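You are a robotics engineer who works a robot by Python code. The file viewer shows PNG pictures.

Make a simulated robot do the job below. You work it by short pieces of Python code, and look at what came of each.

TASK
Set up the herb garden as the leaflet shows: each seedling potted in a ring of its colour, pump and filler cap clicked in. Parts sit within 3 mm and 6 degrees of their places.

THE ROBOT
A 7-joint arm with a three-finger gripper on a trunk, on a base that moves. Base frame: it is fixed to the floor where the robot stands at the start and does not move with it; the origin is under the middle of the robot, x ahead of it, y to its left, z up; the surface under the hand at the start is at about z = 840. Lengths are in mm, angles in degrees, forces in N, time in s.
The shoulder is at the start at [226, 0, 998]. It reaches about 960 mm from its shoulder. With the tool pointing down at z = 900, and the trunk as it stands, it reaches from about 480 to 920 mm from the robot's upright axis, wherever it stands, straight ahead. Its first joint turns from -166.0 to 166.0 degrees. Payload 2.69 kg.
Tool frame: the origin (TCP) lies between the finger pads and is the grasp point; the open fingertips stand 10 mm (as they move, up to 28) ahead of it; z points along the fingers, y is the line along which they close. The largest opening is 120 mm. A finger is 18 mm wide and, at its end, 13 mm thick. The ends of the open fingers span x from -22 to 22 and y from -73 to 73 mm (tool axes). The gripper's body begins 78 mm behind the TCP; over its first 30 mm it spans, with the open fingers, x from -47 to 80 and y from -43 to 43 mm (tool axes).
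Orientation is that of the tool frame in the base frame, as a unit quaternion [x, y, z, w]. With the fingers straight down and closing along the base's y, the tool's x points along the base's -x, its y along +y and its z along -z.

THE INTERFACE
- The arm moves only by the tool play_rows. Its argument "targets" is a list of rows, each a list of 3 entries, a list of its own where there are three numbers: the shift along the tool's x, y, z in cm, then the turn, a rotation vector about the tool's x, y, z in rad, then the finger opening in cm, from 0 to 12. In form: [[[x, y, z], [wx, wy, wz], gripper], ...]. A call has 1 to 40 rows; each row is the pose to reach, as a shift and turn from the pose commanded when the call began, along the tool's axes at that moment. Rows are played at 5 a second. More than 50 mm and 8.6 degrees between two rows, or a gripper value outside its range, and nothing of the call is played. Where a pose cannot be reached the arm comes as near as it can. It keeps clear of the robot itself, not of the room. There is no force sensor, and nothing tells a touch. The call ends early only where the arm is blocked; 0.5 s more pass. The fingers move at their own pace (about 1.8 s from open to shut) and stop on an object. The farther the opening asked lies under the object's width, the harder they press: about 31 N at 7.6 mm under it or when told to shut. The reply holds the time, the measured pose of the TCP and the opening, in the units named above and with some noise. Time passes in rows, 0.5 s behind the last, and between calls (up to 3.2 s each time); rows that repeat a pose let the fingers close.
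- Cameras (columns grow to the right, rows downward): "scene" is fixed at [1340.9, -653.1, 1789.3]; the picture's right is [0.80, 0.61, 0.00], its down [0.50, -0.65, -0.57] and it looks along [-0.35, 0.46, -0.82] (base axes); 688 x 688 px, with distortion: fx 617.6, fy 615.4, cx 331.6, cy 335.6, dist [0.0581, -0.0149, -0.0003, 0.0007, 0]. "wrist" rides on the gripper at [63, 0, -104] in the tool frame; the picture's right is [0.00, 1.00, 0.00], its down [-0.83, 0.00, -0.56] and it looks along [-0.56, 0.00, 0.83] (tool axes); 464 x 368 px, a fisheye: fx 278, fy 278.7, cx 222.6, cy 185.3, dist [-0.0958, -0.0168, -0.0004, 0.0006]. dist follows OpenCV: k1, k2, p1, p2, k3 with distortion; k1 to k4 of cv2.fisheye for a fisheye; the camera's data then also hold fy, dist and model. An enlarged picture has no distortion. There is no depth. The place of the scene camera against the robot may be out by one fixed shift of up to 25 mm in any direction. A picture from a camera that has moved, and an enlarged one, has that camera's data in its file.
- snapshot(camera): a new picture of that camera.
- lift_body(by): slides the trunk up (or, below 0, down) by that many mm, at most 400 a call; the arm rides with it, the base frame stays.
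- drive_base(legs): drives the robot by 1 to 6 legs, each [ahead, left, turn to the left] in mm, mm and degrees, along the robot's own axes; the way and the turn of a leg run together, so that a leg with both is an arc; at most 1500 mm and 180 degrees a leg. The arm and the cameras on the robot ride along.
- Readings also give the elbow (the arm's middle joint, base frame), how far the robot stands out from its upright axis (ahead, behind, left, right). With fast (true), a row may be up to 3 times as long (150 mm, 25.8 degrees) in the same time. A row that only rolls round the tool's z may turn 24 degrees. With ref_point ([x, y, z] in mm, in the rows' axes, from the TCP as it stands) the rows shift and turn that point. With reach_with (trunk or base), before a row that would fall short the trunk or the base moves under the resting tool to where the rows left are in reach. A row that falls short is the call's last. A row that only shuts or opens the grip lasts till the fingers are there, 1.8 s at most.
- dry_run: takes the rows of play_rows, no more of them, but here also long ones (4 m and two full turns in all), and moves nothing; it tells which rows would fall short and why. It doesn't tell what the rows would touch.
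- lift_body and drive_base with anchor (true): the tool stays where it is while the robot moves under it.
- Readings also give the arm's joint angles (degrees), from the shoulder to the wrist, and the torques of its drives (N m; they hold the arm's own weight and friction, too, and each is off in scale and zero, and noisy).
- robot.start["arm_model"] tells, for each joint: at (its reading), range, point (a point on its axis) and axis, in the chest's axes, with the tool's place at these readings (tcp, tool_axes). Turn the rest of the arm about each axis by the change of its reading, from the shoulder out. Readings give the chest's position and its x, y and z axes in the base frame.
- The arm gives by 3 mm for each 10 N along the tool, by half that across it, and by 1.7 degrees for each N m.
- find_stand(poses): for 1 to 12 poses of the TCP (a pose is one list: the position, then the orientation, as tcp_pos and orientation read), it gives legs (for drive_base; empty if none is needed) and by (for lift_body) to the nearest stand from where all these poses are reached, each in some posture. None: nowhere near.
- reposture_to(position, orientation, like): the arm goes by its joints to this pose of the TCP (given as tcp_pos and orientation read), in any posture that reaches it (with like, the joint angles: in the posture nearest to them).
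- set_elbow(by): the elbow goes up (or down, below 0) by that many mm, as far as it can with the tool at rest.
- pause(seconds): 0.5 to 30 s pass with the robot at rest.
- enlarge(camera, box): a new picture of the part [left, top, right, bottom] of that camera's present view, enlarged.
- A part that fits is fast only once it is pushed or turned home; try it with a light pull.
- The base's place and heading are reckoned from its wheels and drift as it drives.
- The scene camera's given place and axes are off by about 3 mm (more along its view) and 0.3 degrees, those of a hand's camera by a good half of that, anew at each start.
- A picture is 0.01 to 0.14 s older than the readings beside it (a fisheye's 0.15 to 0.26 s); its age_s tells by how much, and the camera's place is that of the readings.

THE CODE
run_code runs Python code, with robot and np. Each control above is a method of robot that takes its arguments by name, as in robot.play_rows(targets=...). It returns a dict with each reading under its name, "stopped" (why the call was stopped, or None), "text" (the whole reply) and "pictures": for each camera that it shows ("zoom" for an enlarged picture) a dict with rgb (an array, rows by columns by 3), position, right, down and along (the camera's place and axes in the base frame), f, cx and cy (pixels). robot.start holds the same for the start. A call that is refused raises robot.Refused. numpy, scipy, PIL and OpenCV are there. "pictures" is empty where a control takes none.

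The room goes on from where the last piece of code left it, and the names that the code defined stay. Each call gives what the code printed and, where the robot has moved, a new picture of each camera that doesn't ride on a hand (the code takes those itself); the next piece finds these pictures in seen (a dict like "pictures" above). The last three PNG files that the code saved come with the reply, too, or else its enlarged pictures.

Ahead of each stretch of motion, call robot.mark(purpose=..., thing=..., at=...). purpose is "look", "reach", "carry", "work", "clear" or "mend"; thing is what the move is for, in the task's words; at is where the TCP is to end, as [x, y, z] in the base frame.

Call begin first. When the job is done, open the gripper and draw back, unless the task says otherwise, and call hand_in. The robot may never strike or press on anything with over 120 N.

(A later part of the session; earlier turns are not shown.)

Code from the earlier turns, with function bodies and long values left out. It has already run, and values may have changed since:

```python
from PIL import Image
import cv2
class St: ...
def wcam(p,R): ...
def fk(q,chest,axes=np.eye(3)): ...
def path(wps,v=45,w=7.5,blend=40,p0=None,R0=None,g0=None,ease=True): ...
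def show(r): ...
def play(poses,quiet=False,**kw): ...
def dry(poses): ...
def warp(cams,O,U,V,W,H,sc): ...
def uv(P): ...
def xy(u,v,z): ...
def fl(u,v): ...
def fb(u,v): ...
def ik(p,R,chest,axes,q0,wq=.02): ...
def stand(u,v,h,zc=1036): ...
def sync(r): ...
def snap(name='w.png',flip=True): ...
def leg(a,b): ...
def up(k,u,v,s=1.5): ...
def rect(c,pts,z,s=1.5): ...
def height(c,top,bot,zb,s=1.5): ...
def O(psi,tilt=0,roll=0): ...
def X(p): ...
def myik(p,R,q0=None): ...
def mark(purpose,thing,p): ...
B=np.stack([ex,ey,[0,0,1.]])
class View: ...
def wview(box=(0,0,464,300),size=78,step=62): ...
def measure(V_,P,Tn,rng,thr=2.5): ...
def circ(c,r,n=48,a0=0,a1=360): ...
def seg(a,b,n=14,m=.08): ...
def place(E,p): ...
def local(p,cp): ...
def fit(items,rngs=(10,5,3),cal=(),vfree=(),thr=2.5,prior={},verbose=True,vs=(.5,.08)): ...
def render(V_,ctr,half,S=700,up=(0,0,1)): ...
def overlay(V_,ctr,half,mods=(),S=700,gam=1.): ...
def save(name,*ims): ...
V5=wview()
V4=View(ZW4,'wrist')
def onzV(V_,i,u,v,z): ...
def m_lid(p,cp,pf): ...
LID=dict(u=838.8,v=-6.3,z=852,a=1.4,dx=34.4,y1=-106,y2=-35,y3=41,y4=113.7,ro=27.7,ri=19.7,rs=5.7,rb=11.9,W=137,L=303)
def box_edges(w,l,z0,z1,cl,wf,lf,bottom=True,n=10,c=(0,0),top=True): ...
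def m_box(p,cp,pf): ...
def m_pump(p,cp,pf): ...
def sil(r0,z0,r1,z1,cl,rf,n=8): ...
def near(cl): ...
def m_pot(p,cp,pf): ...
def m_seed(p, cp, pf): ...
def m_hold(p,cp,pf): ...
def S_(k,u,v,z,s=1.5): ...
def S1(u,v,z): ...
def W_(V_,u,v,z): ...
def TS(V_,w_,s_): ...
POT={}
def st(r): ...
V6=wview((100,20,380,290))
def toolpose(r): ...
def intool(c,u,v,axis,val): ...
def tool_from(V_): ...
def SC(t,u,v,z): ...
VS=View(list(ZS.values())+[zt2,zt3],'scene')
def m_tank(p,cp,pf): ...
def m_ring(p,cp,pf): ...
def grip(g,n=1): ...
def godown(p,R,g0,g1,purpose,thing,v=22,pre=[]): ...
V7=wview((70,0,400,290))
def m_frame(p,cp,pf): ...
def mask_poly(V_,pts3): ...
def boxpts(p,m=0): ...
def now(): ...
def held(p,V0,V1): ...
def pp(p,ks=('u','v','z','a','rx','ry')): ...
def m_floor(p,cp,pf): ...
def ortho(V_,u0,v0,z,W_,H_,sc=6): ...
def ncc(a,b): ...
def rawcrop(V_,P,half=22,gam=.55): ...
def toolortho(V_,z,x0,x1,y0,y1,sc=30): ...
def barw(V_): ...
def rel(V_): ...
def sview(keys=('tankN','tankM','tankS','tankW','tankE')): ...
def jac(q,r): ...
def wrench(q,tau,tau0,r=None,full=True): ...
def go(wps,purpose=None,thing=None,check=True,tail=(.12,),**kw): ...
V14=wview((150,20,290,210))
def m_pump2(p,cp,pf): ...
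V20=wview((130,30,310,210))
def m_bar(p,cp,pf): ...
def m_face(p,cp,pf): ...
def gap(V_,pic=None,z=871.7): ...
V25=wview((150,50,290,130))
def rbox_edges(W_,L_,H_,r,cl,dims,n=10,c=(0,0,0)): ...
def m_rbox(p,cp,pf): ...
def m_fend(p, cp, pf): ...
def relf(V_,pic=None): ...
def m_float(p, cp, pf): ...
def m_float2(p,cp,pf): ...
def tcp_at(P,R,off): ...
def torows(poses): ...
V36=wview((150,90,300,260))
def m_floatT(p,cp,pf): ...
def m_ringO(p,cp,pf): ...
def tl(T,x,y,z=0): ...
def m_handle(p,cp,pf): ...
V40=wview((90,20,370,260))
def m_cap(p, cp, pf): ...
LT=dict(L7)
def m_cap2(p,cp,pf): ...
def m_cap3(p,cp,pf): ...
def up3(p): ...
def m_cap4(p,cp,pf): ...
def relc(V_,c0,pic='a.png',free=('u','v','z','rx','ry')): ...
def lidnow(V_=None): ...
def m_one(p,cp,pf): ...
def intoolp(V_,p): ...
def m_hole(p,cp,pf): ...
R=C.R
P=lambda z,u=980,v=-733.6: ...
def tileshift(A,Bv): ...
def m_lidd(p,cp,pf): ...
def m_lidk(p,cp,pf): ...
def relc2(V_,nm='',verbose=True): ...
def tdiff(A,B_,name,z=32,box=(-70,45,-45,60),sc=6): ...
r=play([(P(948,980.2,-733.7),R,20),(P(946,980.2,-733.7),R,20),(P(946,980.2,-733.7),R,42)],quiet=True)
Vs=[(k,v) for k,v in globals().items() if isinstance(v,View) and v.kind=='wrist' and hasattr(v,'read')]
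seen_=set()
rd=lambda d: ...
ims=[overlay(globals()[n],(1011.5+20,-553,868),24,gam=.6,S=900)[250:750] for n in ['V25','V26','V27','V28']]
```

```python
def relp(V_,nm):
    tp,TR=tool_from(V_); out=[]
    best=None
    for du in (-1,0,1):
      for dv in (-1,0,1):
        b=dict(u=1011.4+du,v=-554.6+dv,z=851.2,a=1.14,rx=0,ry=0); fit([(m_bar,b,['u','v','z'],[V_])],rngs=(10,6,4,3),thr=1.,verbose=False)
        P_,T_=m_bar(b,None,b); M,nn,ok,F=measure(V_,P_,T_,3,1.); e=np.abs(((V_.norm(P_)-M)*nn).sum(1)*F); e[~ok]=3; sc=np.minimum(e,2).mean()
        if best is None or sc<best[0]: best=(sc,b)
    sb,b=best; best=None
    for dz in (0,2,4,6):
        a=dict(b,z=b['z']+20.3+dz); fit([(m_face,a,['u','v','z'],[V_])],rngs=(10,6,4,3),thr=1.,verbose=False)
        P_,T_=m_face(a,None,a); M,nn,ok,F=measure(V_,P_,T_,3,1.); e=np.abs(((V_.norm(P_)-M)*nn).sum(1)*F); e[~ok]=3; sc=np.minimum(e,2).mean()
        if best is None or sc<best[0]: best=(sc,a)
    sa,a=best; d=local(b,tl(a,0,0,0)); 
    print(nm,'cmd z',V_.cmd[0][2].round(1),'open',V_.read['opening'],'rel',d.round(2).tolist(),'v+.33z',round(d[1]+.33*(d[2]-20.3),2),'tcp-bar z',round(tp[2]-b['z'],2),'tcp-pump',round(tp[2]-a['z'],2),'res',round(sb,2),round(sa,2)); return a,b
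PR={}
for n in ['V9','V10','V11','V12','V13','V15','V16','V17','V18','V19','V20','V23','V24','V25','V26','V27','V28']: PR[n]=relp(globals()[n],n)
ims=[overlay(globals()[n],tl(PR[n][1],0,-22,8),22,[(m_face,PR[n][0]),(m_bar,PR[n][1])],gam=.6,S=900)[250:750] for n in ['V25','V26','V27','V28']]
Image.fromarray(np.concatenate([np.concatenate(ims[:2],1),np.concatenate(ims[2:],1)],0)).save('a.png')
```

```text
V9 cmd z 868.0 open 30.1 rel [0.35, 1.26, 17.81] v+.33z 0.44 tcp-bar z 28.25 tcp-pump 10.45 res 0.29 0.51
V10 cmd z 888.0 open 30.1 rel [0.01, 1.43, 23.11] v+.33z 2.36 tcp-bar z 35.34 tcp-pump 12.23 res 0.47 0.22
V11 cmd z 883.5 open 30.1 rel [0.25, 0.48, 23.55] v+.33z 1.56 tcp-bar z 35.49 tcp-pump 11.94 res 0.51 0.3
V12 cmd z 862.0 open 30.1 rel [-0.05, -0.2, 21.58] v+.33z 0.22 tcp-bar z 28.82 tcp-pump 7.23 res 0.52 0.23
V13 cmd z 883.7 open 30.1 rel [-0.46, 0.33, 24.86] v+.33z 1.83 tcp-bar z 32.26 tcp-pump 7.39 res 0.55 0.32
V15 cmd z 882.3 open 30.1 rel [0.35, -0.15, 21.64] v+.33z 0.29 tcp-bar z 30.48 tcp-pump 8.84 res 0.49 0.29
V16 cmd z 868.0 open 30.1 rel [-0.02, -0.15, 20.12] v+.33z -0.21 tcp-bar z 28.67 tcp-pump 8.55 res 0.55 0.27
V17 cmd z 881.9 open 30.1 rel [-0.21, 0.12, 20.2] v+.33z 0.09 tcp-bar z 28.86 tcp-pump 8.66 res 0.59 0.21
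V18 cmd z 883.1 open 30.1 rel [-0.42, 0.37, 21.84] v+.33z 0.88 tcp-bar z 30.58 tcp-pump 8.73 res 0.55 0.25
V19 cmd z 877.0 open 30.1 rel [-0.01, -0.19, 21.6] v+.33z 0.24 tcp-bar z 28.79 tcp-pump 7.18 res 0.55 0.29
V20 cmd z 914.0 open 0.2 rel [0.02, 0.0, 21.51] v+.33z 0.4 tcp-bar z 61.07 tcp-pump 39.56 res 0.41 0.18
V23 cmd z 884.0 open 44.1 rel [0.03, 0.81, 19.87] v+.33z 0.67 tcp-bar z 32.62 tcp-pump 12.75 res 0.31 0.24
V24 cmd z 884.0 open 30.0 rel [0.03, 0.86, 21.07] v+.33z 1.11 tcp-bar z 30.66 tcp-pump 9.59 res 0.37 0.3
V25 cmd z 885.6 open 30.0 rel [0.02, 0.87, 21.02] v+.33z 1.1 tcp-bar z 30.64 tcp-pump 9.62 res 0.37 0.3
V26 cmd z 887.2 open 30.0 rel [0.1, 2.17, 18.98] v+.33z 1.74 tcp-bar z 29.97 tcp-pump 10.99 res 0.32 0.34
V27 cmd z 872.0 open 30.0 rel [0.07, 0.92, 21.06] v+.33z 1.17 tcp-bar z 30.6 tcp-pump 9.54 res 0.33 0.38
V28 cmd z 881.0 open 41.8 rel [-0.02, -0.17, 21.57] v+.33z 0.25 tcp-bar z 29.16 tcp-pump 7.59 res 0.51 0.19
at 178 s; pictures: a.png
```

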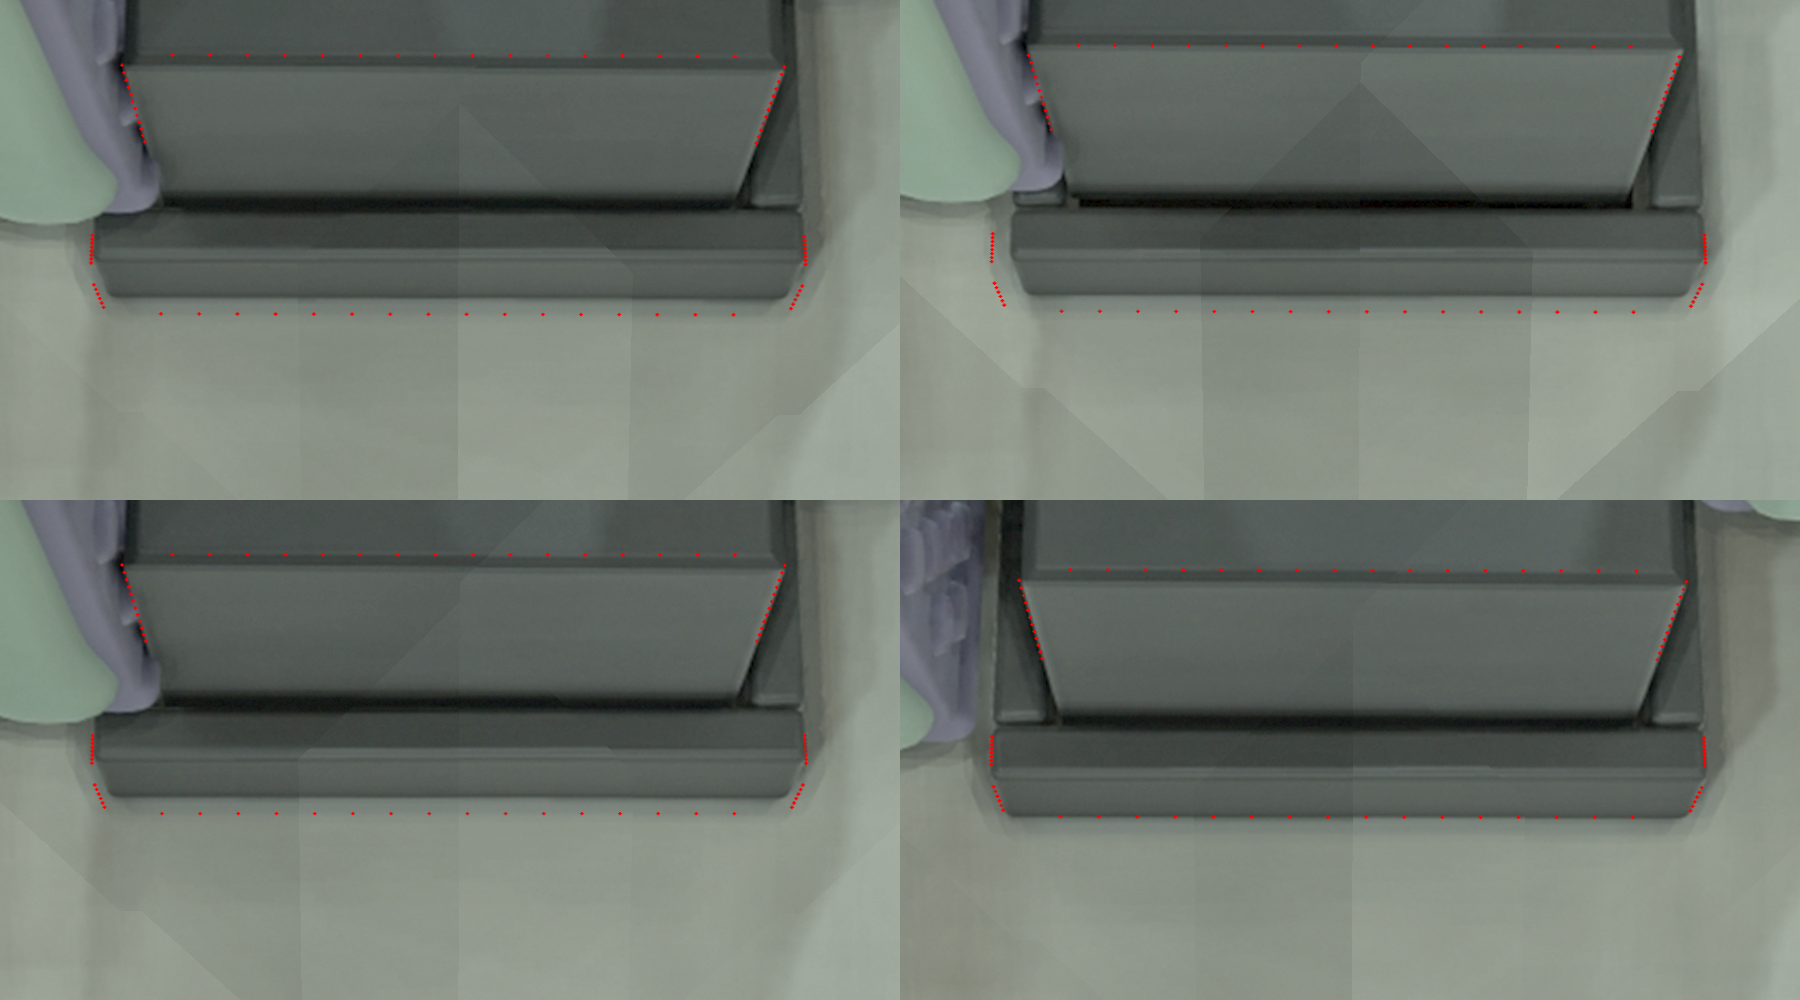

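```python
def relp(V_,nm):
    tp,TR=tool_from(V_); best=None
    for du in (-1,0,1):
      for dv in (-1,0,1):
        b=dict(u=1011.4+du,v=-554.6+dv,z=851.2,a=1.14,rx=0,ry=0); fit([(m_bar,b,['u','v','z'],[V_])],rngs=(20,12,6,3),thr=5.,verbose=False)
        P_,T_=m_bar(b,None,b); M,nn,ok,F=measure(V_,P_,T_,3,5.); e=np.abs(((V_.norm(P_)-M)*nn).sum(1)*F); e[~ok]=3; sc=np.minimum(e,2).mean()
        if best is None or sc<best[0]: best=(sc,b)
    sb,b=best; best=None
    for dz in (0,1,2,4,6):
        a=dict(b,z=b['z']+21.3+dz); fit([(m_face,a,['u','v','z'],[V_])],rngs=(10,6,4,3),thr=1.,verbose=False)
        P_,T_=m_face(a,None,a); M,nn,ok,F=measure(V_,P_,T_,3,1.); e=np.abs(((V_.norm(P_)-M)*nn).sum(1)*F); e[~ok]=3; sc=np.minimum(e,2).mean()
        if best is None or sc<best[0]: best=(sc,a)
    sa,a=best; d=local(b,tl(a,0,0,0)); 
    print(nm,'cmd z',V_.cmd[0][2].round(1),'open',V_.read['opening'],'rel',d.round(2).tolist(),'v+.33z',round(d[1]+.33*(d[2]-21.5),2),'tcp-bar z',round(tp[2]-b['z'],2),'tcp-pump',round(tp[2]-a['z'],2),'res',round(sb,2),round(sa,2)); return a,b
for n in ['V9','V10','V11','V12','V13','V15','V16','V17','V18','V19','V20','V23','V24','V25','V26','V27','V28']: PR[n]=relp(globals()[n],n)
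ims=[overlay(globals()[n],tl(PR[n][1],0,-22,8),22,[(m_face,PR[n][0]),(m_bar,PR[n][1])],gam=.6,S=600)[180:420] for n in ['V9','V11','V12','V15','V16','V17','V18','V19','V23','V25','V27','V28']]
Image.fromarray(np.concatenate([np.concatenate(ims[i:i+3],1) for i in range(0,12,3)],0)).save('a.png')
```

```text
V9 cmd z 868.0 open 30.1 rel [0.12, -0.01, 21.31] v+.33z -0.07 tcp-bar z 31.77 tcp-pump 10.46 res 0.44 0.4
V10 cmd z 888.0 open 30.1 rel [0.02, 0.46, 23.21] v+.33z 1.03 tcp-bar z 35.45 tcp-pump 12.23 res 0.47 0.22
V11 cmd z 883.5 open 30.1 rel [0.25, 0.49, 23.53] v+.33z 1.16 tcp-bar z 35.48 tcp-pump 11.95 res 0.51 0.3
V12 cmd z 862.0 open 30.1 rel [-0.02, -0.16, 21.42] v+.33z -0.18 tcp-bar z 28.67 tcp-pump 7.25 res 0.62 0.24
V13 cmd z 883.7 open 30.1 rel [-0.46, 0.34, 24.85] v+.33z 1.44 tcp-bar z 32.24 tcp-pump 7.39 res 0.55 0.32
V15 cmd z 882.3 open 30.1 rel [0.34, -0.16, 21.65] v+.33z -0.11 tcp-bar z 30.49 tcp-pump 8.84 res 0.49 0.29
V16 cmd z 868.0 open 30.1 rel [-0.01, -0.12, 20.04] v+.33z -0.6 tcp-bar z 28.59 tcp-pump 8.54 res 0.64 0.27
V17 cmd z 881.9 open 30.1 rel [-0.21, 0.14, 20.12] v+.33z -0.31 tcp-bar z 28.78 tcp-pump 8.66 res 0.6 0.21
V18 cmd z 883.1 open 30.1 rel [-0.41, 0.4, 21.75] v+.33z 0.48 tcp-bar z 30.48 tcp-pump 8.73 res 0.58 0.25
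V19 cmd z 877.0 open 30.1 rel [-0.01, -0.14, 21.5] v+.33z -0.14 tcp-bar z 28.68 tcp-pump 7.19 res 0.6 0.3
V20 cmd z 914.0 open 0.2 rel [0.02, -0.0, 21.52] v+.33z 0.0 tcp-bar z 61.07 tcp-pump 39.55 res 0.41 0.18
V23 cmd z 884.0 open 44.1 rel [0.03, -0.13, 20.0] v+.33z -0.62 tcp-bar z 32.75 tcp-pump 12.75 res 0.61 0.24
V24 cmd z 884.0 open 30.0 rel [0.03, -0.15, 21.38] v+.33z -0.19 tcp-bar z 30.97 tcp-pump 9.59 res 0.49 0.31
V25 cmd z 885.6 open 30.0 rel [0.02, -0.15, 21.39] v+.33z -0.19 tcp-bar z 31.01 tcp-pump 9.62 res 0.49 0.29
V26 cmd z 887.2 open 30.0 rel [-0.38, 0.35, 23.84] v+.33z 1.13 tcp-bar z 33.44 tcp-pump 9.6 res 0.48 0.29
V27 cmd z 872.0 open 30.0 rel [0.07, -0.09, 21.38] v+.33z -0.13 tcp-bar z 30.93 tcp-pump 9.55 res 0.47 0.38
V28 cmd z 881.0 open 41.8 rel [-0.01, -0.15, 21.51] v+.33z -0.15 tcp-bar z 29.1 tcp-pump 7.59 res 0.57 0.19
at 178 s; pictures: a.png
```

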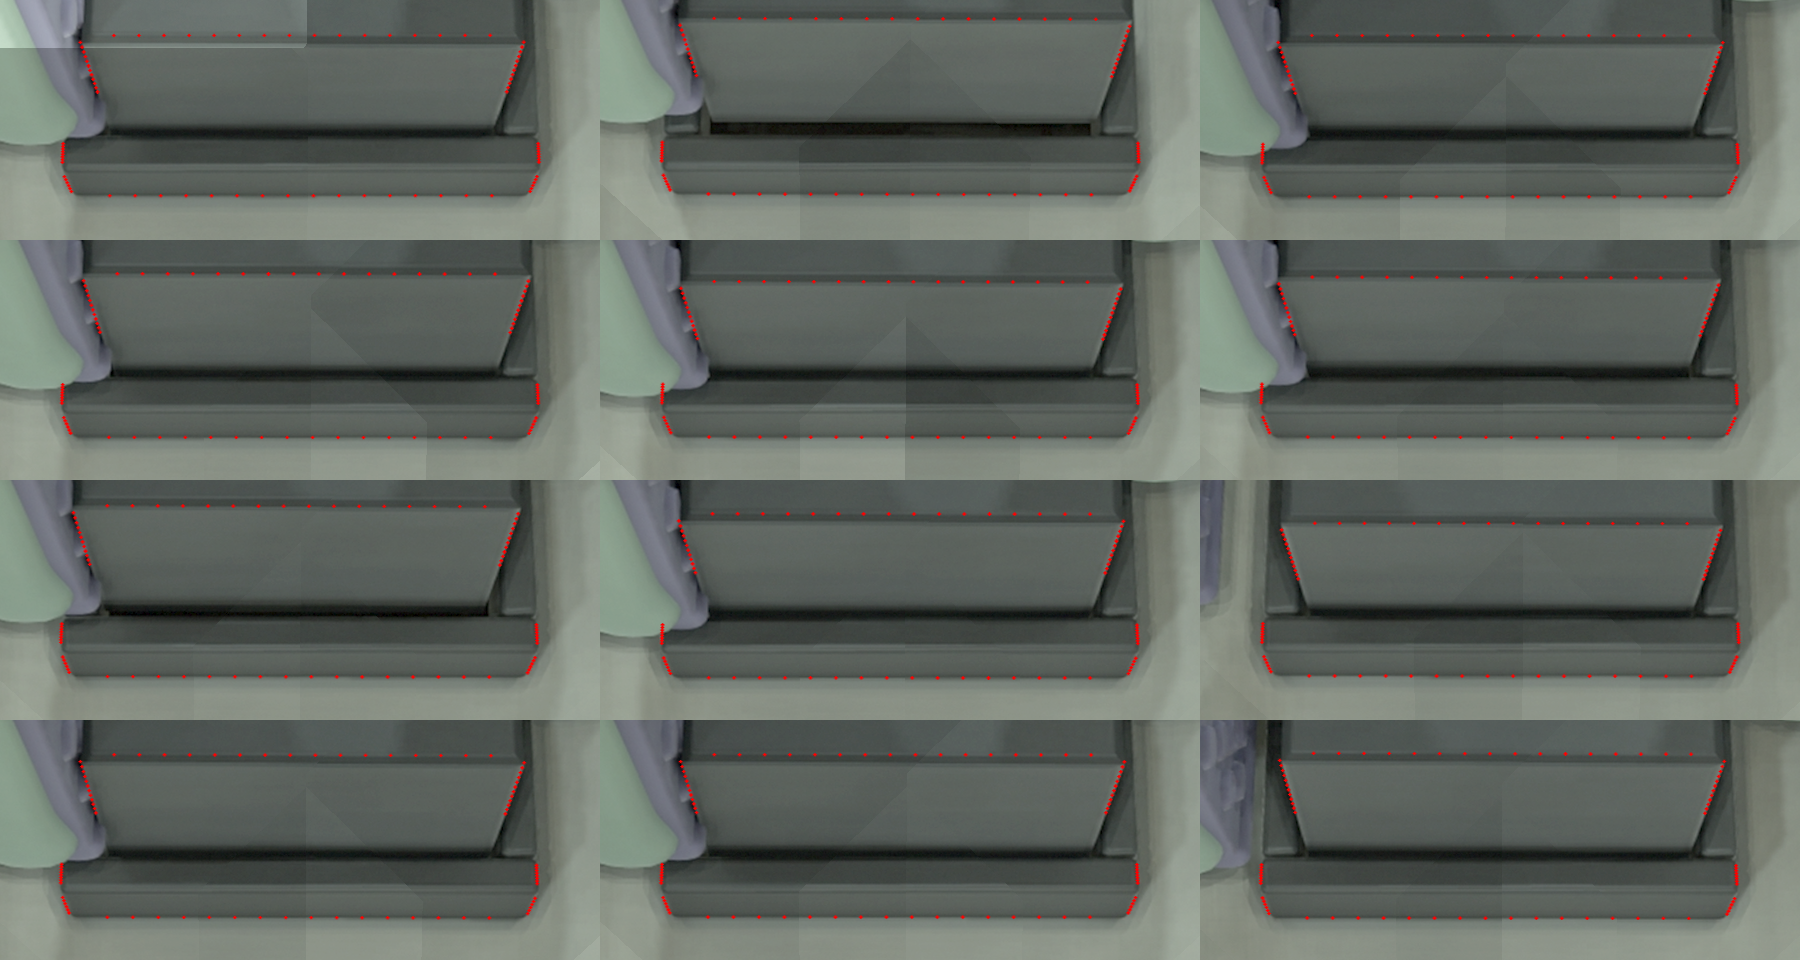

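```python
tp,TR=tool_from(V14)
i1=overlay(V14,(tp[0],tp[1]-15,tp[2]-25),28,gam=.5,S=640)
tp,TR=tool_from(V7)
i2=overlay(V7,(tp[0],tp[1]-15,tp[2]-25),28,gam=.5,S=640)
i3=overlay(V6,(657.2,-110.2,865),35,gam=.5,S=640)
i4=overlay(V20,(1011.4,-560,860),32,gam=.5,S=640)
i5=overlay(VS,(657.2,-110.2,865),35,gam=.5,S=640)
i6=overlay(V5,(657.2,-110.2,865),35,gam=.5,S=640)
Image.fromarray(np.concatenate([np.concatenate([i1,i2,i3],1),np.concatenate([i4,i5,i6],1)],0)).save('a.png')
```

```text
at 178 s; pictures: a.png
```

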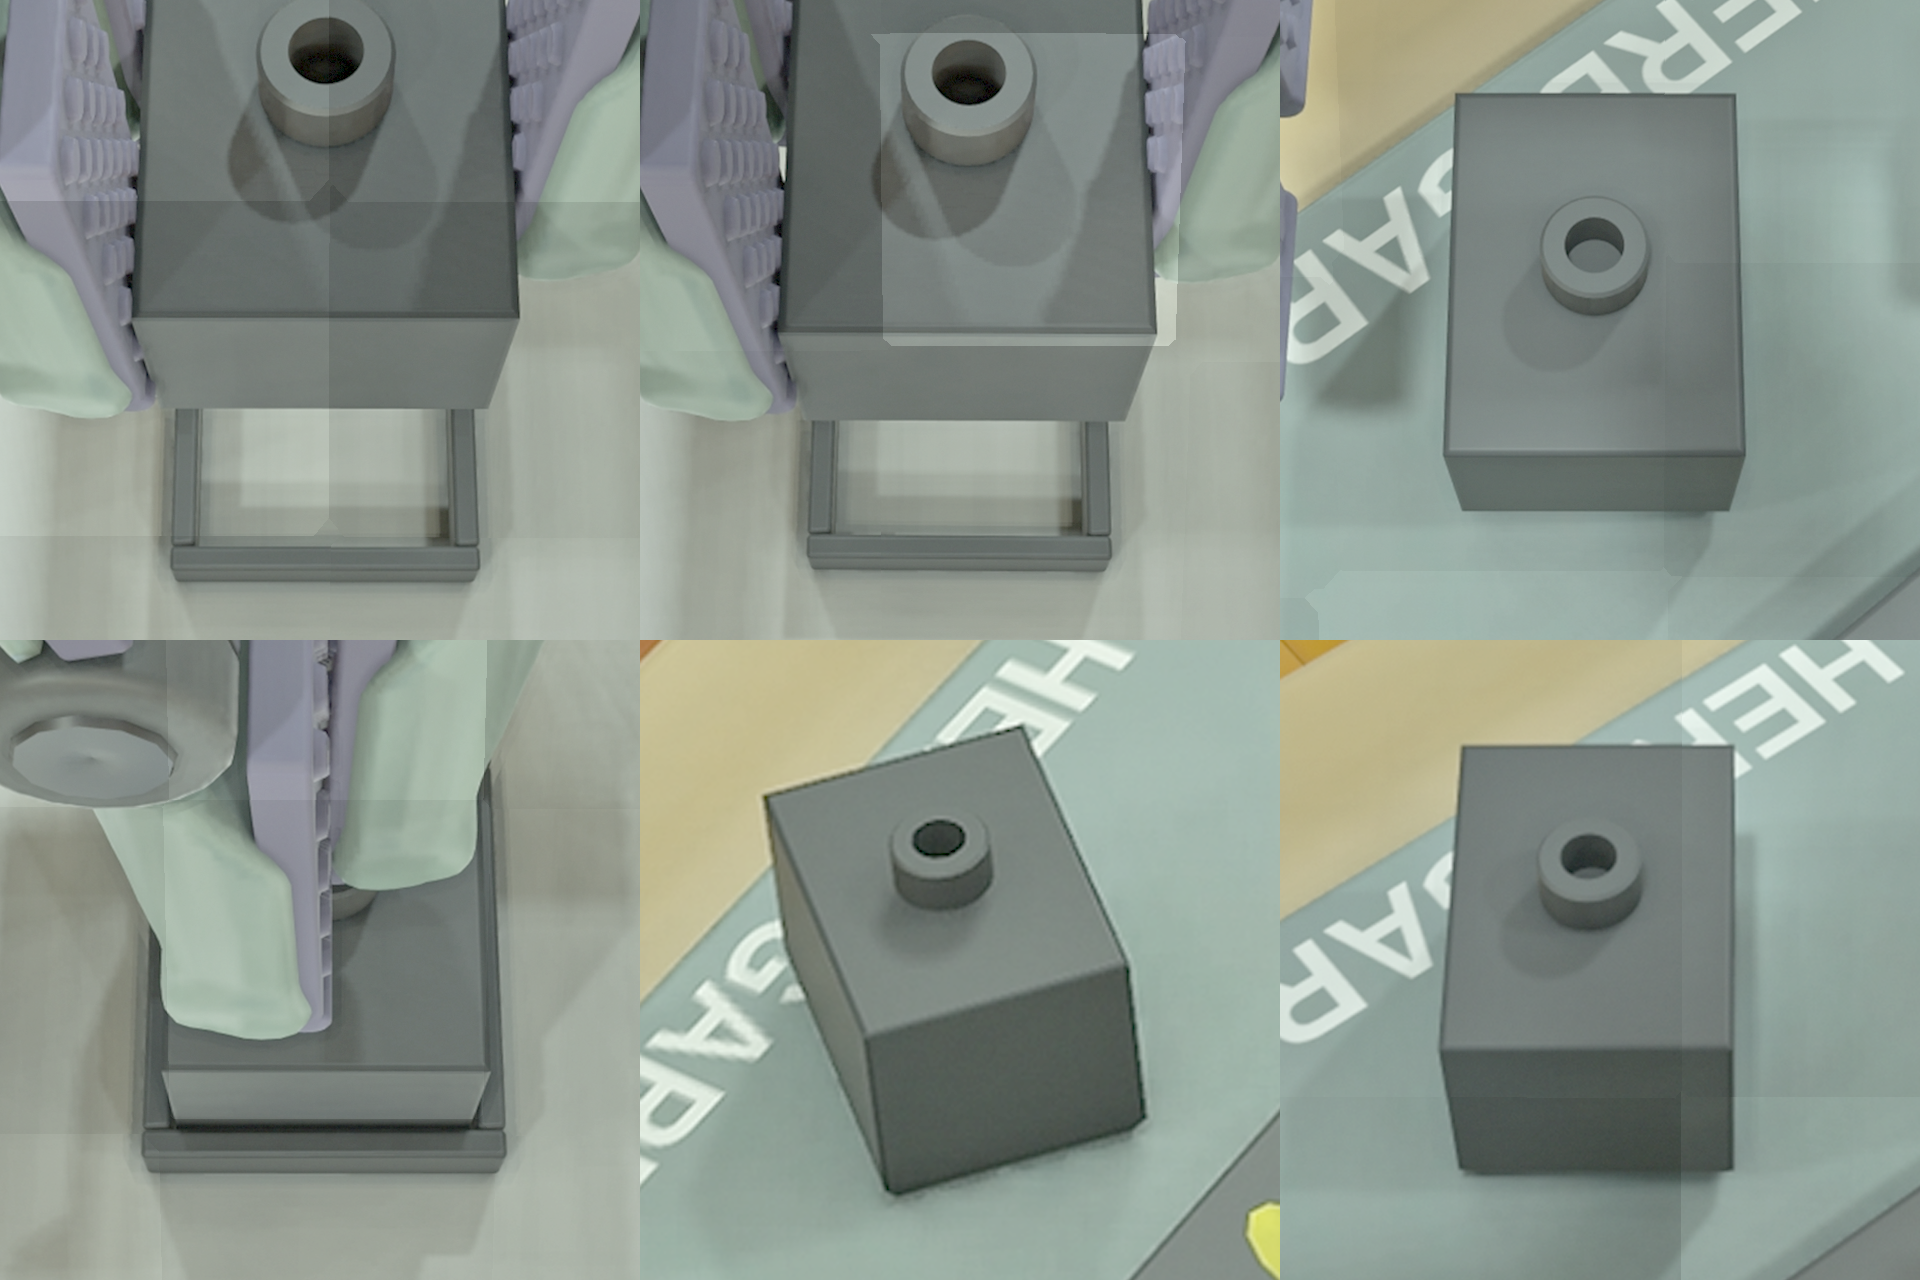

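```python
VS8=sview(('pots','pots2','seed','lidN','filt','float','pump'))
ims=[overlay(VS8,(670,-301,875),40,gam=.5,S=600),overlay(VS8,(751,-257,875),40,gam=.5,S=600),overlay(VS8,(1004,116,875),40,gam=.5,S=600),
     overlay(VS8,(752,-160,895),50,gam=.6,S=600),overlay(VS8,(749,-46,895),50,gam=.6,S=600),overlay(VS8,(745,95,895),60,gam=.6,S=600)]
Image.fromarray(np.concatenate([np.concatenate(ims[:3],1),np.concatenate(ims[3:],1)],0)).save('a.png')
```

```text
at 178 s; pictures: a.png
```

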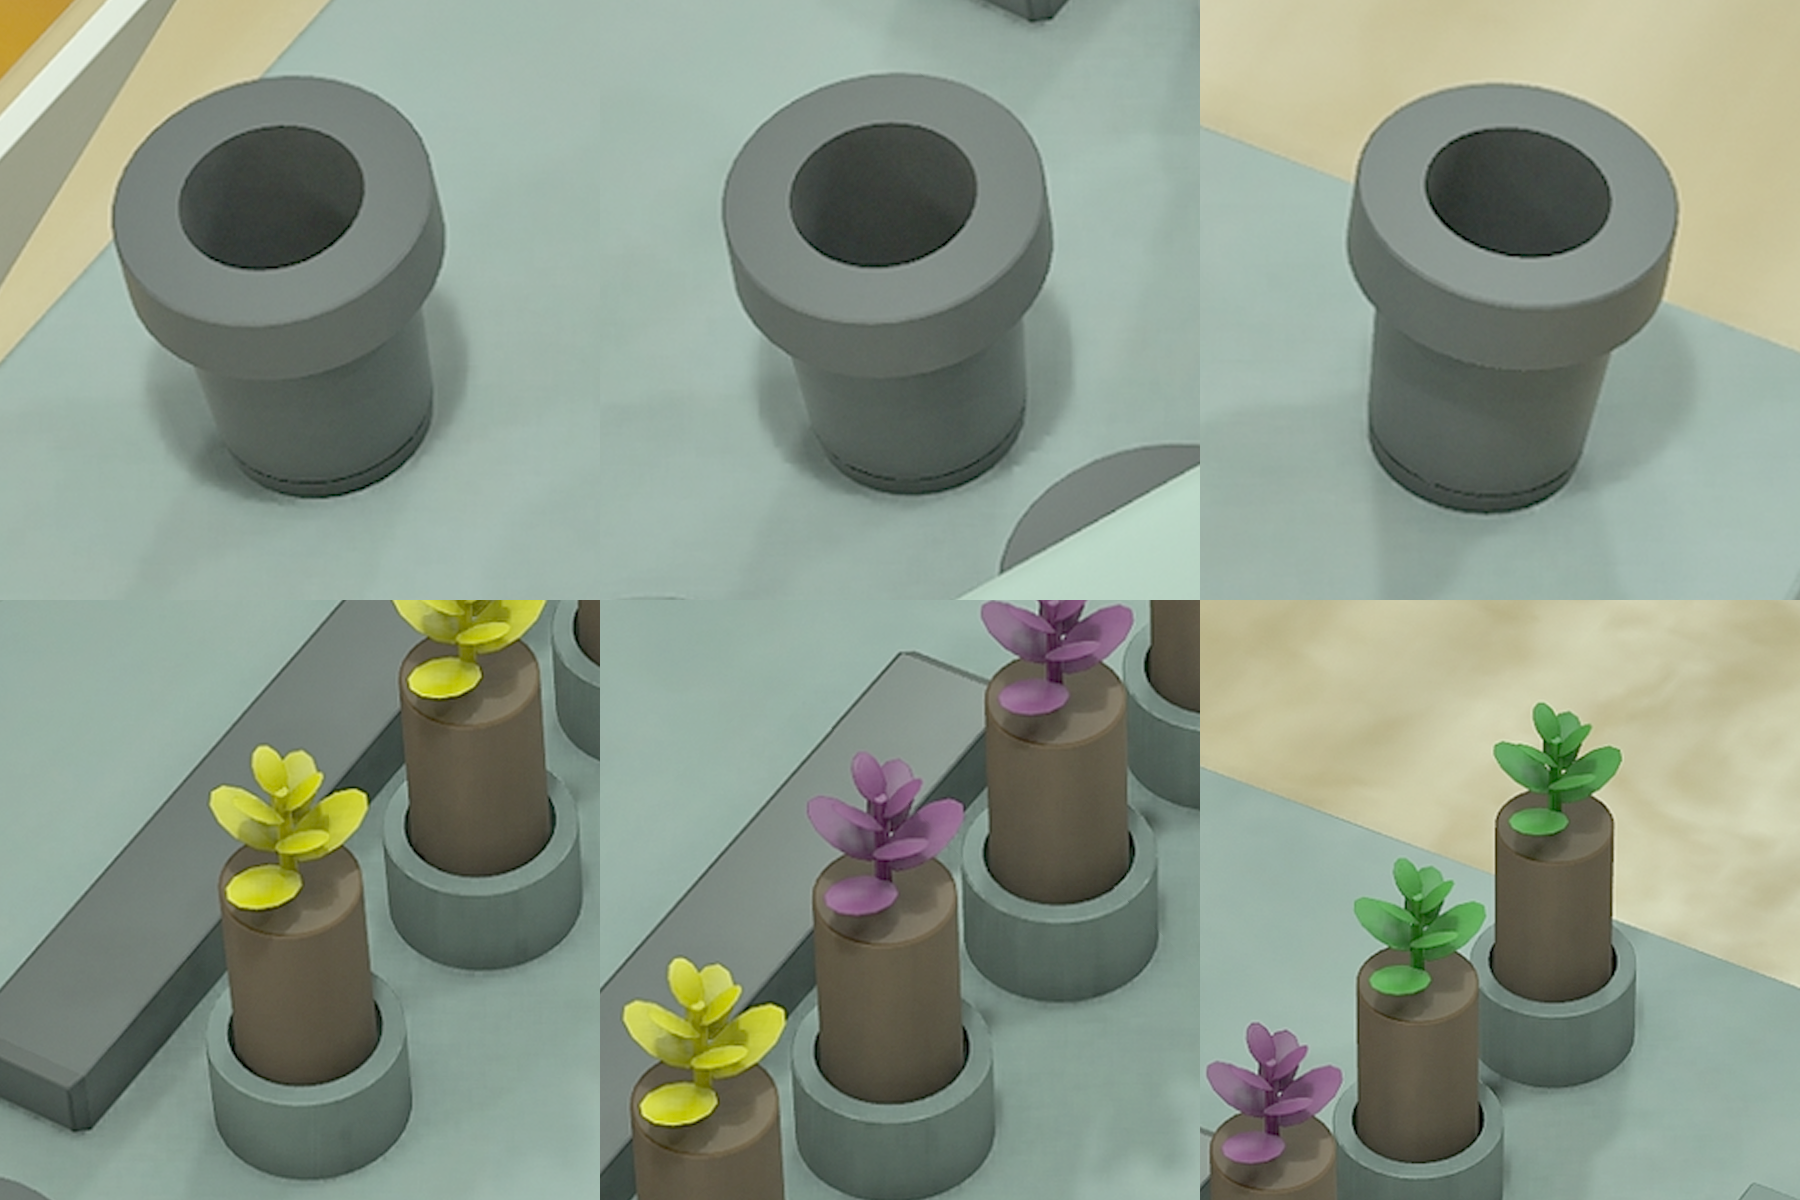

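View /workdir/runs/start0/leaflet.jpg

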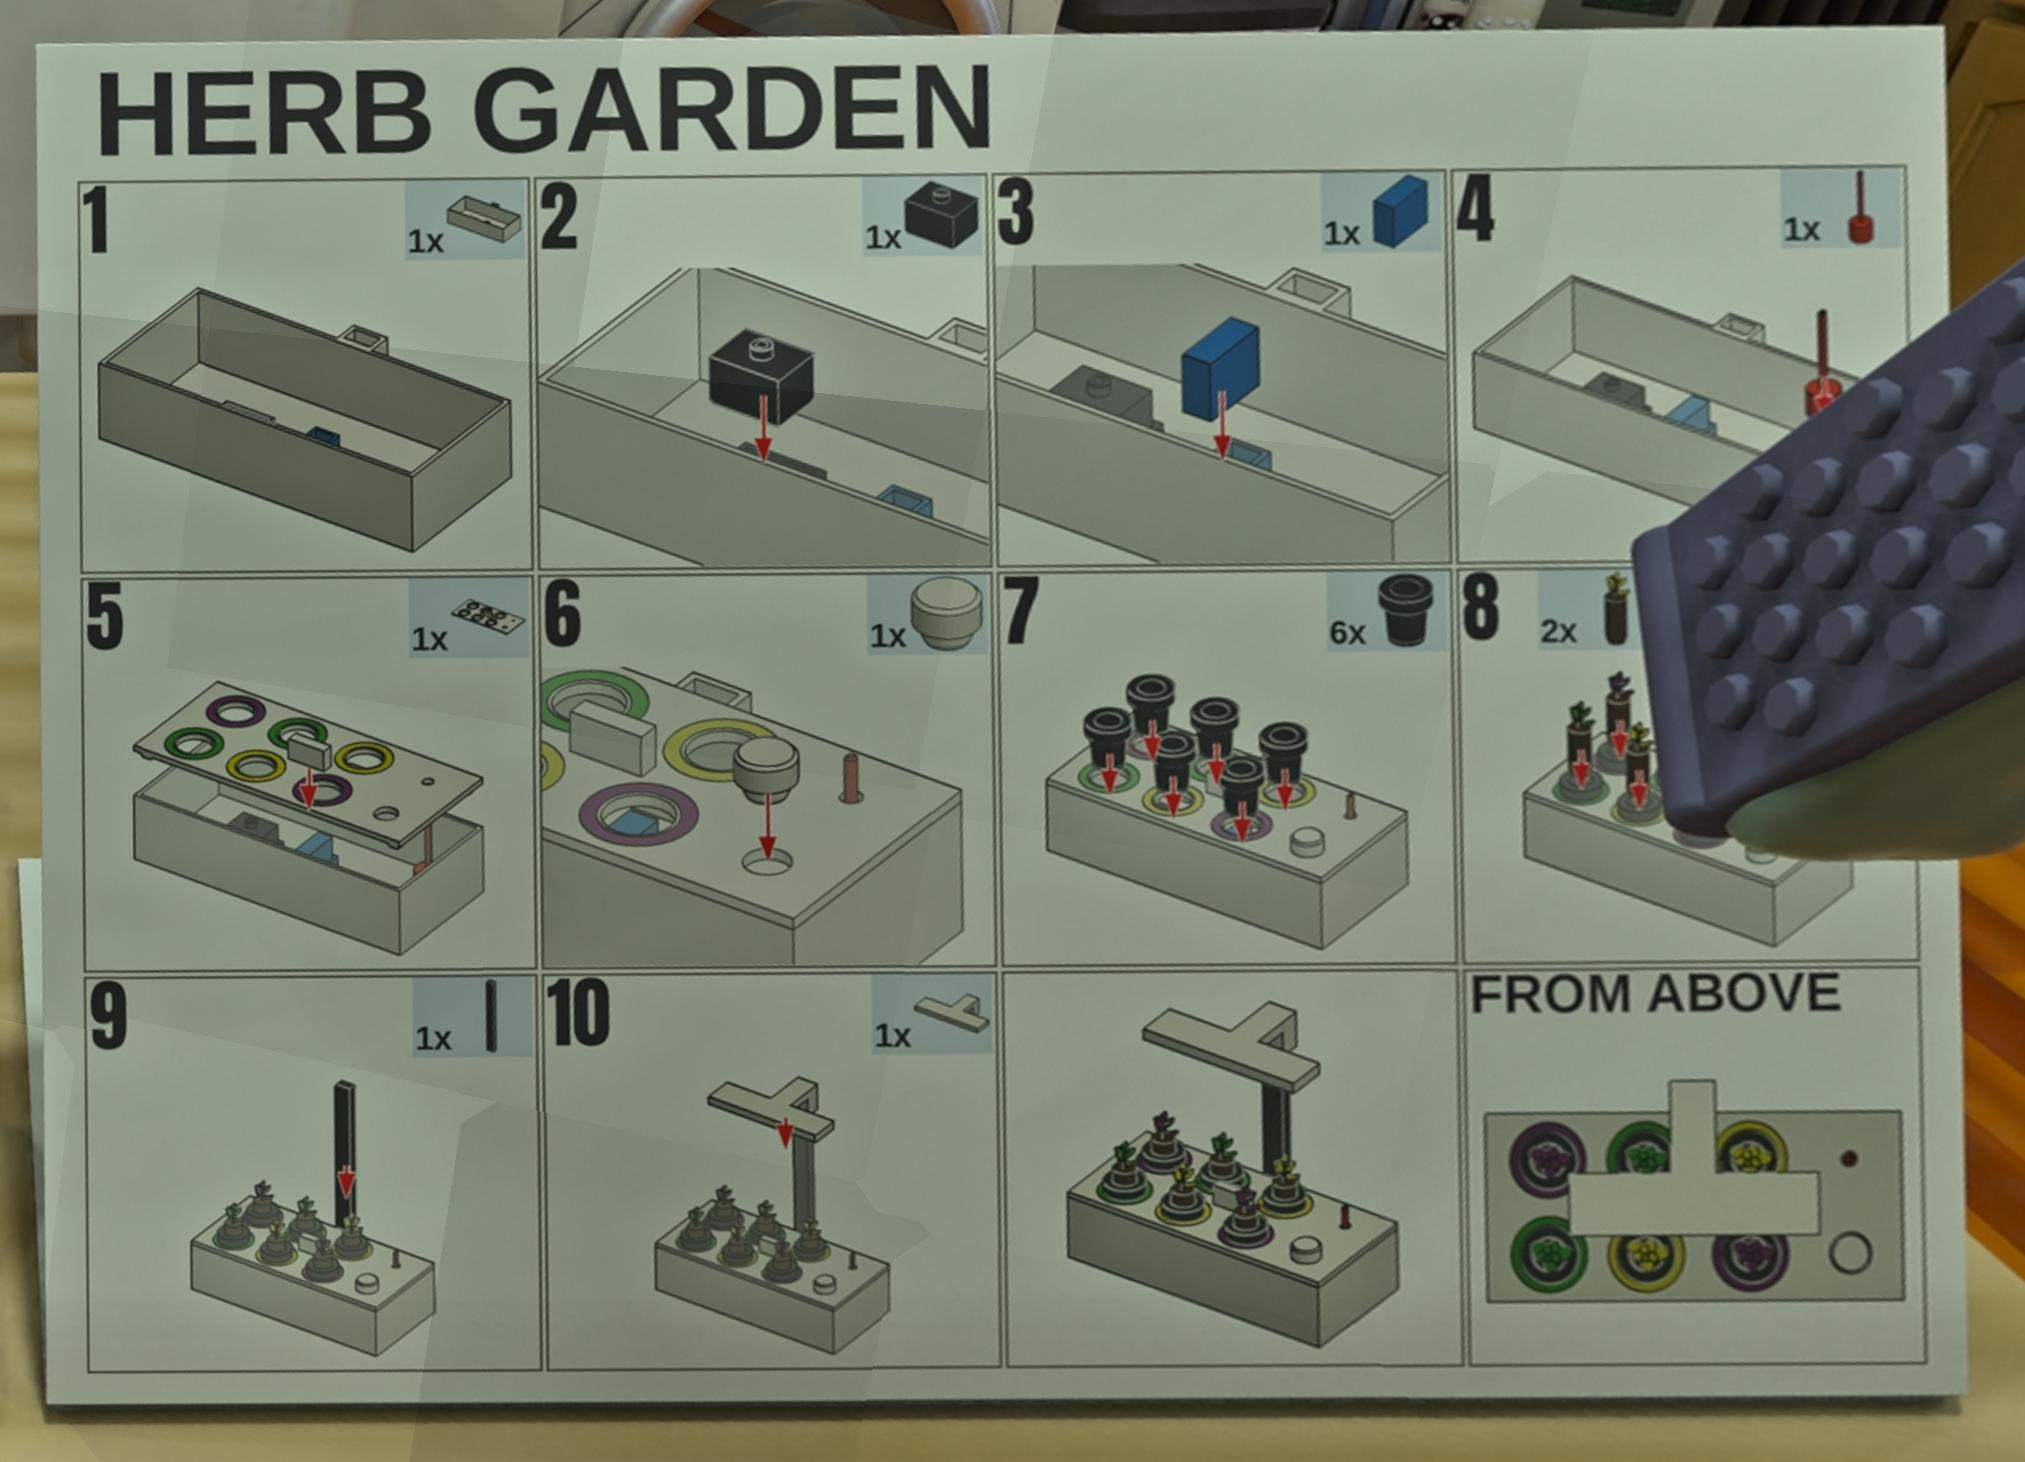

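```python
def m_pot2(p,cp,pf):
    cl=local(pf,cp);a=near(cl); el=np.hypot(*cl[:2])/cl[2]
    E=[circ((0,0,0),p['ro'],40),circ((0,0,0),p['ri'],28)]
    if el>.33:
        E+=[circ((0,0,-p['h']),p['ro'],16,a-55,a+55)]
    if el>.45:
        E+=[circ((0,0,-p['H']),p['rb'],14,a-60,a+60)]
        f=.62; E+=sil(p['rt']+(p['rb']-p['rt'])*f,-p['h']+(p['h']-p['H'])*f,p['rb'],-p['H']+2,cl,pf['rb'],8)
    return place(E,p)
PT={}
for k in ('P1','P2','P6'):
    p=dict(POT[k],h=12,H=46,rb=14.5,rt=16.5,z=896)
    fit([(m_pot2,p,['u','v'],[VS8])],rngs=(10,5),verbose=False)
    fit([(m_pot2,p,['u','v','ro','ri','h','H','rb','rt'],[VS8])],rngs=(8,5,3),thr=1.); PT[k]=p
def m_seed2(p,cp,pf):   # z: top of the plug
    cl=local(pf,cp);a=near(cl)
    return place([circ((0,0,-.5),p['r'],16,a-40,a+85)]+sil(p['r'],-2,p['r'],-p['Lv'],cl,pf['r'],14),p)
def m_hold2(p,cp,pf):
    cl=local(pf,cp);a=near(cl); return place([circ((0,0,0),p['ro'],16,a-85,a+85),circ((0,0,0),p['ri'],14,a-80,a+80),circ((0,0,-p['H']),p['ro'],14,a-70,a+70)],p)
ims=[overlay(VS8,(PT[k]['u'],PT[k]['v'],875),40,[(m_pot2,PT[k])],gam=.5,S=600) for k in PT]
ims2=[overlay(V_,(750,-130,895),70,gam=.6,S=600) for V_ in (V5,V4,V36)]
Image.fromarray(np.concatenate([np.concatenate(ims,1),np.concatenate(ims2,1)],0)).save('a.png')
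print(V4.pose()[0],V5.pose()[0],V36.pose()[0],V40.pose()[0])
```

```text
{'u': 669.87, 'v': -301.12, 'ro': 21.42, 'ri': 12.41, 'h': 11.41, 'H': 45.23, 'rb': 14.77, 'rt': 16.66} ['114/114:0.21']
{'u': 750.86, 'v': -256.54, 'ro': 21.38, 'ri': 12.41, 'h': 11.5, 'H': 45.21, 'rb': 14.77, 'rt': 16.64} ['112/114:0.19']
{'u': 1004.37, 'v': 114.62, 'ro': 21.27, 'ri': 12.39, 'h': 11.77, 'H': 45.47, 'rb': 14.77, 'rt': 16.76} ['113/114:0.16']
[1133.4  117.9 1243.8] [ 809.4 -204.6 1119.1] [ 700.1   89.7 1079.1] [ 856.9   57.  1030.9]
at 178 s; pictures: a.png
```

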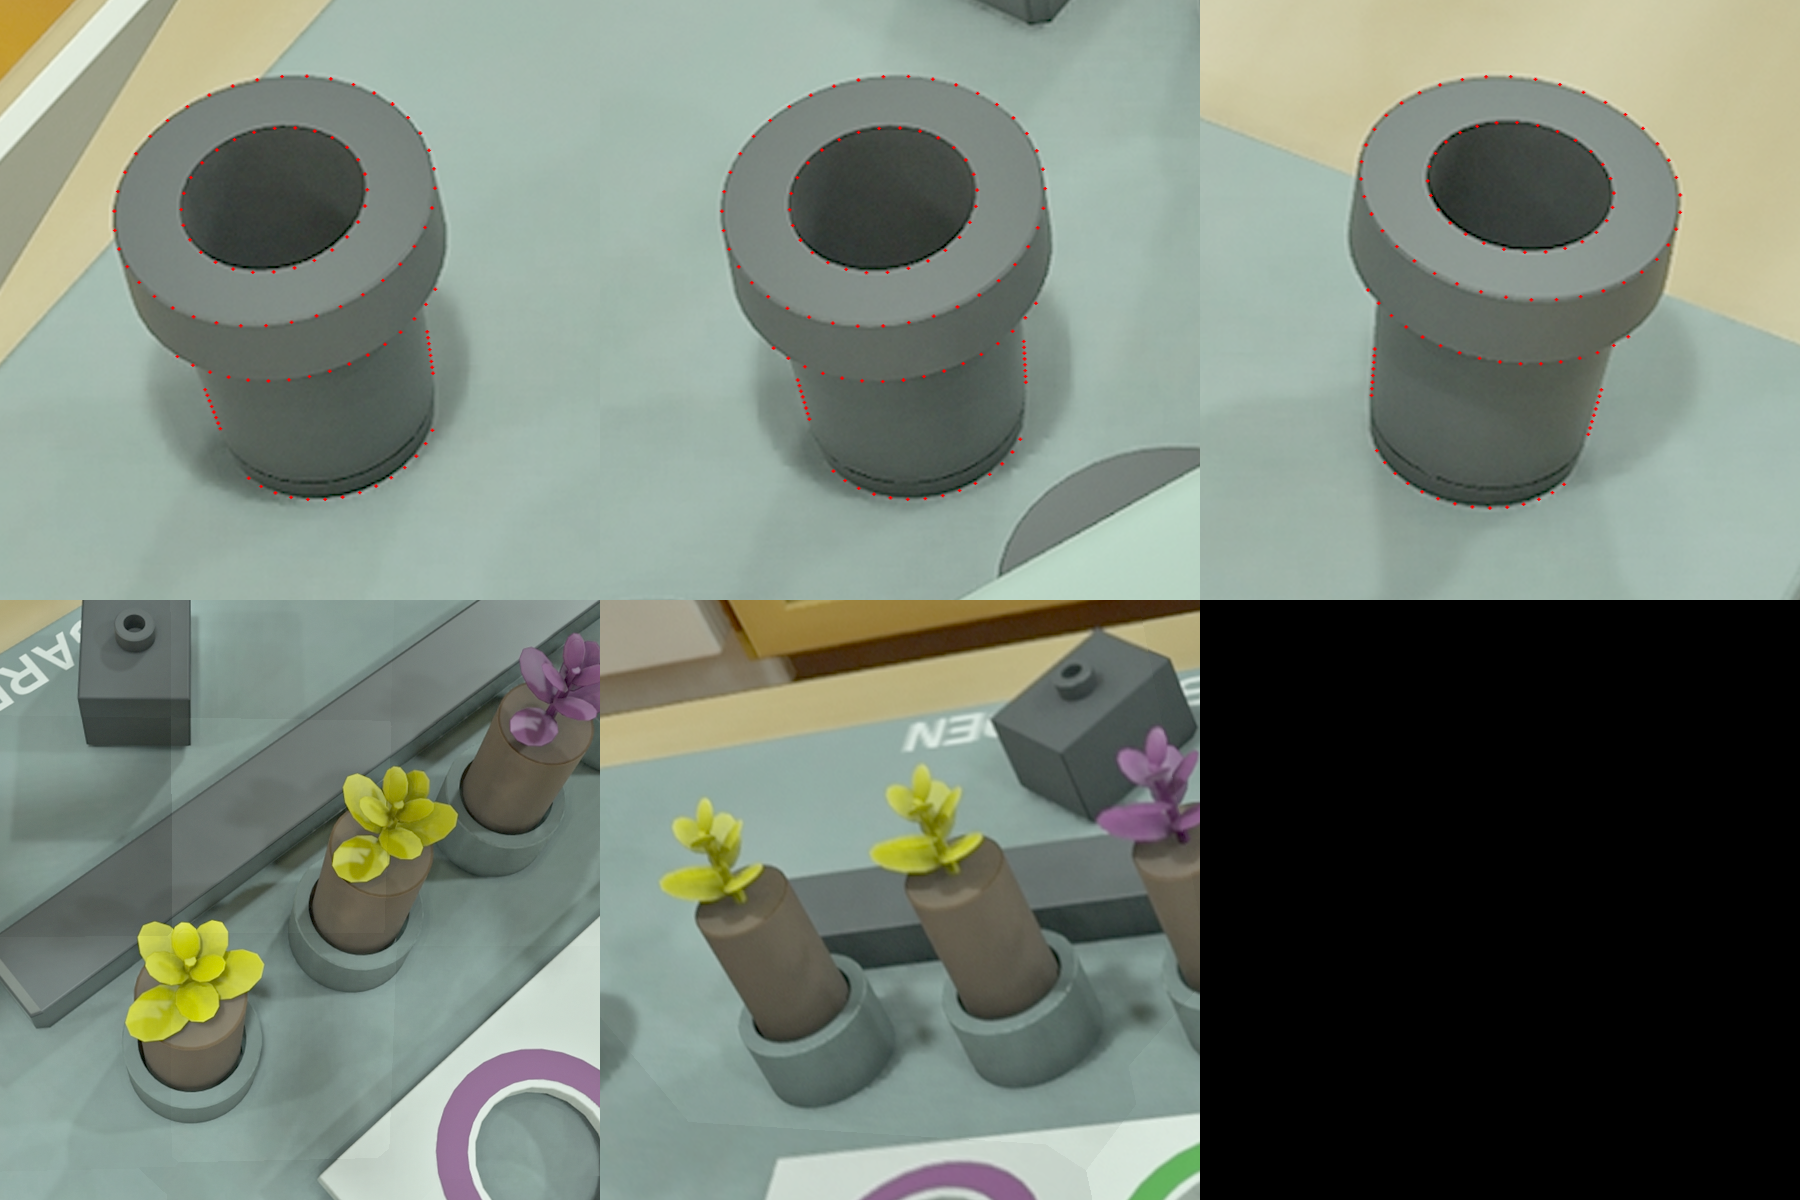

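```python
BOARD=np.array([(825+(785-825)*t-d,v,840+272*t) for t in np.linspace(0,1,15) for v in np.linspace(-810,-392,22) for d in (0,)]+[(u,v,840+(1080-840)*(u-640)/145*t) for u in np.linspace(640,785,8) for t in np.linspace(0,1,6) for v in (-400,-430)])
HS=[((85,0,-125),38),((16,0,-95),65),((0,0,-170),62),((0,0,-250),62),((0,0,0),45)]
def clear(pl):
    m=1e9
    for p,R,g in pl:
        M=B@R.as_matrix()
        for c,r in HS: m=min(m,np.linalg.norm(BOARD-(uv(p)+M@np.array(c,float)),axis=1).min()-r)
    return round(m)
def plan(wps,**kw):
    pl=path([(X(w[0]),)+tuple(w[1:]) for w in wps],**kw); pp_=pl if len(pl)<=40 else pl[::-1][::2][::-1]
    r=robot.dry_run(targets=torows(pp_)); print('rows',len(pl),'leaflet clearance',clear(pl),r['text'][:300]); return pl
def hull(V_,pts,m=4):
    q=cv2.convexHull((V_.norm(np.array(pts,float))*1000).astype(np.float32)); return q
def cylpts(c,r,z0,z1): 
    a=np.radians(np.arange(0,360,20)); return np.array([(c[0]+r*np.cos(t),c[1]+r*np.sin(t),z) for t in a for z in (z0,z1)])
def fingerpts(V_,g):
    tp,TR=tool_from(V_); out=[]
    for s_,xw in ((1,23),(-1,10)):
        h=g/2
        out.append([tp+TR@np.array([x,s_*y,z]) for x in (-xw,xw) for y,z in ((h-.5,28.5),(h+14,28.5),(h-.5,-14),(h+23,-8),(h+23,-22))])
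        out.append([tp+TR@np.array([x,s_*y,z]) for x in (-xw-3,xw+3) for y,z in ((h+2,-14),(h+23,-8),(h+25,-22),(min(h,18)+2,-72),(45,-72))])
    out.append([tp+TR@np.array([x,y,z]) for x in (-47,10) for y in (-43,43) for z in (-77,-90)])
    return out
def setmask(V_,hulls,m=5):
    Q=[hull(V_,h) for h in hulls]
    V_.mask=lambda n: np.array([all(cv2.pointPolygonTest(q,(float(a*1000),float(b*1000)),True)<-m for q in Q) for a,b in n])
LT=dict(LT,u=1012.4,v=-619.6,z=916.2)
HOLE={'A1':(1,'y1'),'A2':(1,'y2'),'A3':(1,'y3'),'B1':(-1,'y1'),'B2':(-1,'y2'),'B3':(-1,'y3')}
def hole(k,L=None): return tl(L or LT,HOLE[k][0]*LID['dx'],LID[HOLE[k][1]])
print({k:hole(k).round(1).tolist() for k in HOLE})
Ln=lidnow()
wp1=[((980.2,-733.7,985),O(91),50,30),((1000,-560,1015),O(60),57),((960,-300,1010),O(10),57),((819,-288,990),O(0),57),((819,-288,940),O(0),57,25)]
pl=plan(wp1,blend=60)
```

```text
{'A1': [976.3, -515.6, 916.2], 'A2': [977.7, -585.6, 916.2], 'A3': [979.3, -660.6, 916.2], 'B1': [1044.3, -514.2, 916.2], 'B2': [1045.7, -584.2, 916.2], 'B3': [1047.2, -659.2, 916.2]}
{'u': 1012.83, 'v': -619.9, 'z': 917.75, 'a': 181.15, 'rx': 0.27, 'ry': -0.12} ['396/444:0.20']
rows 18 leaflet clearance 39 every row is in reach
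at 178 s; pictures: scene, 1049_zoom.png, 1050_zoom.png, 1051_zoom.png
```

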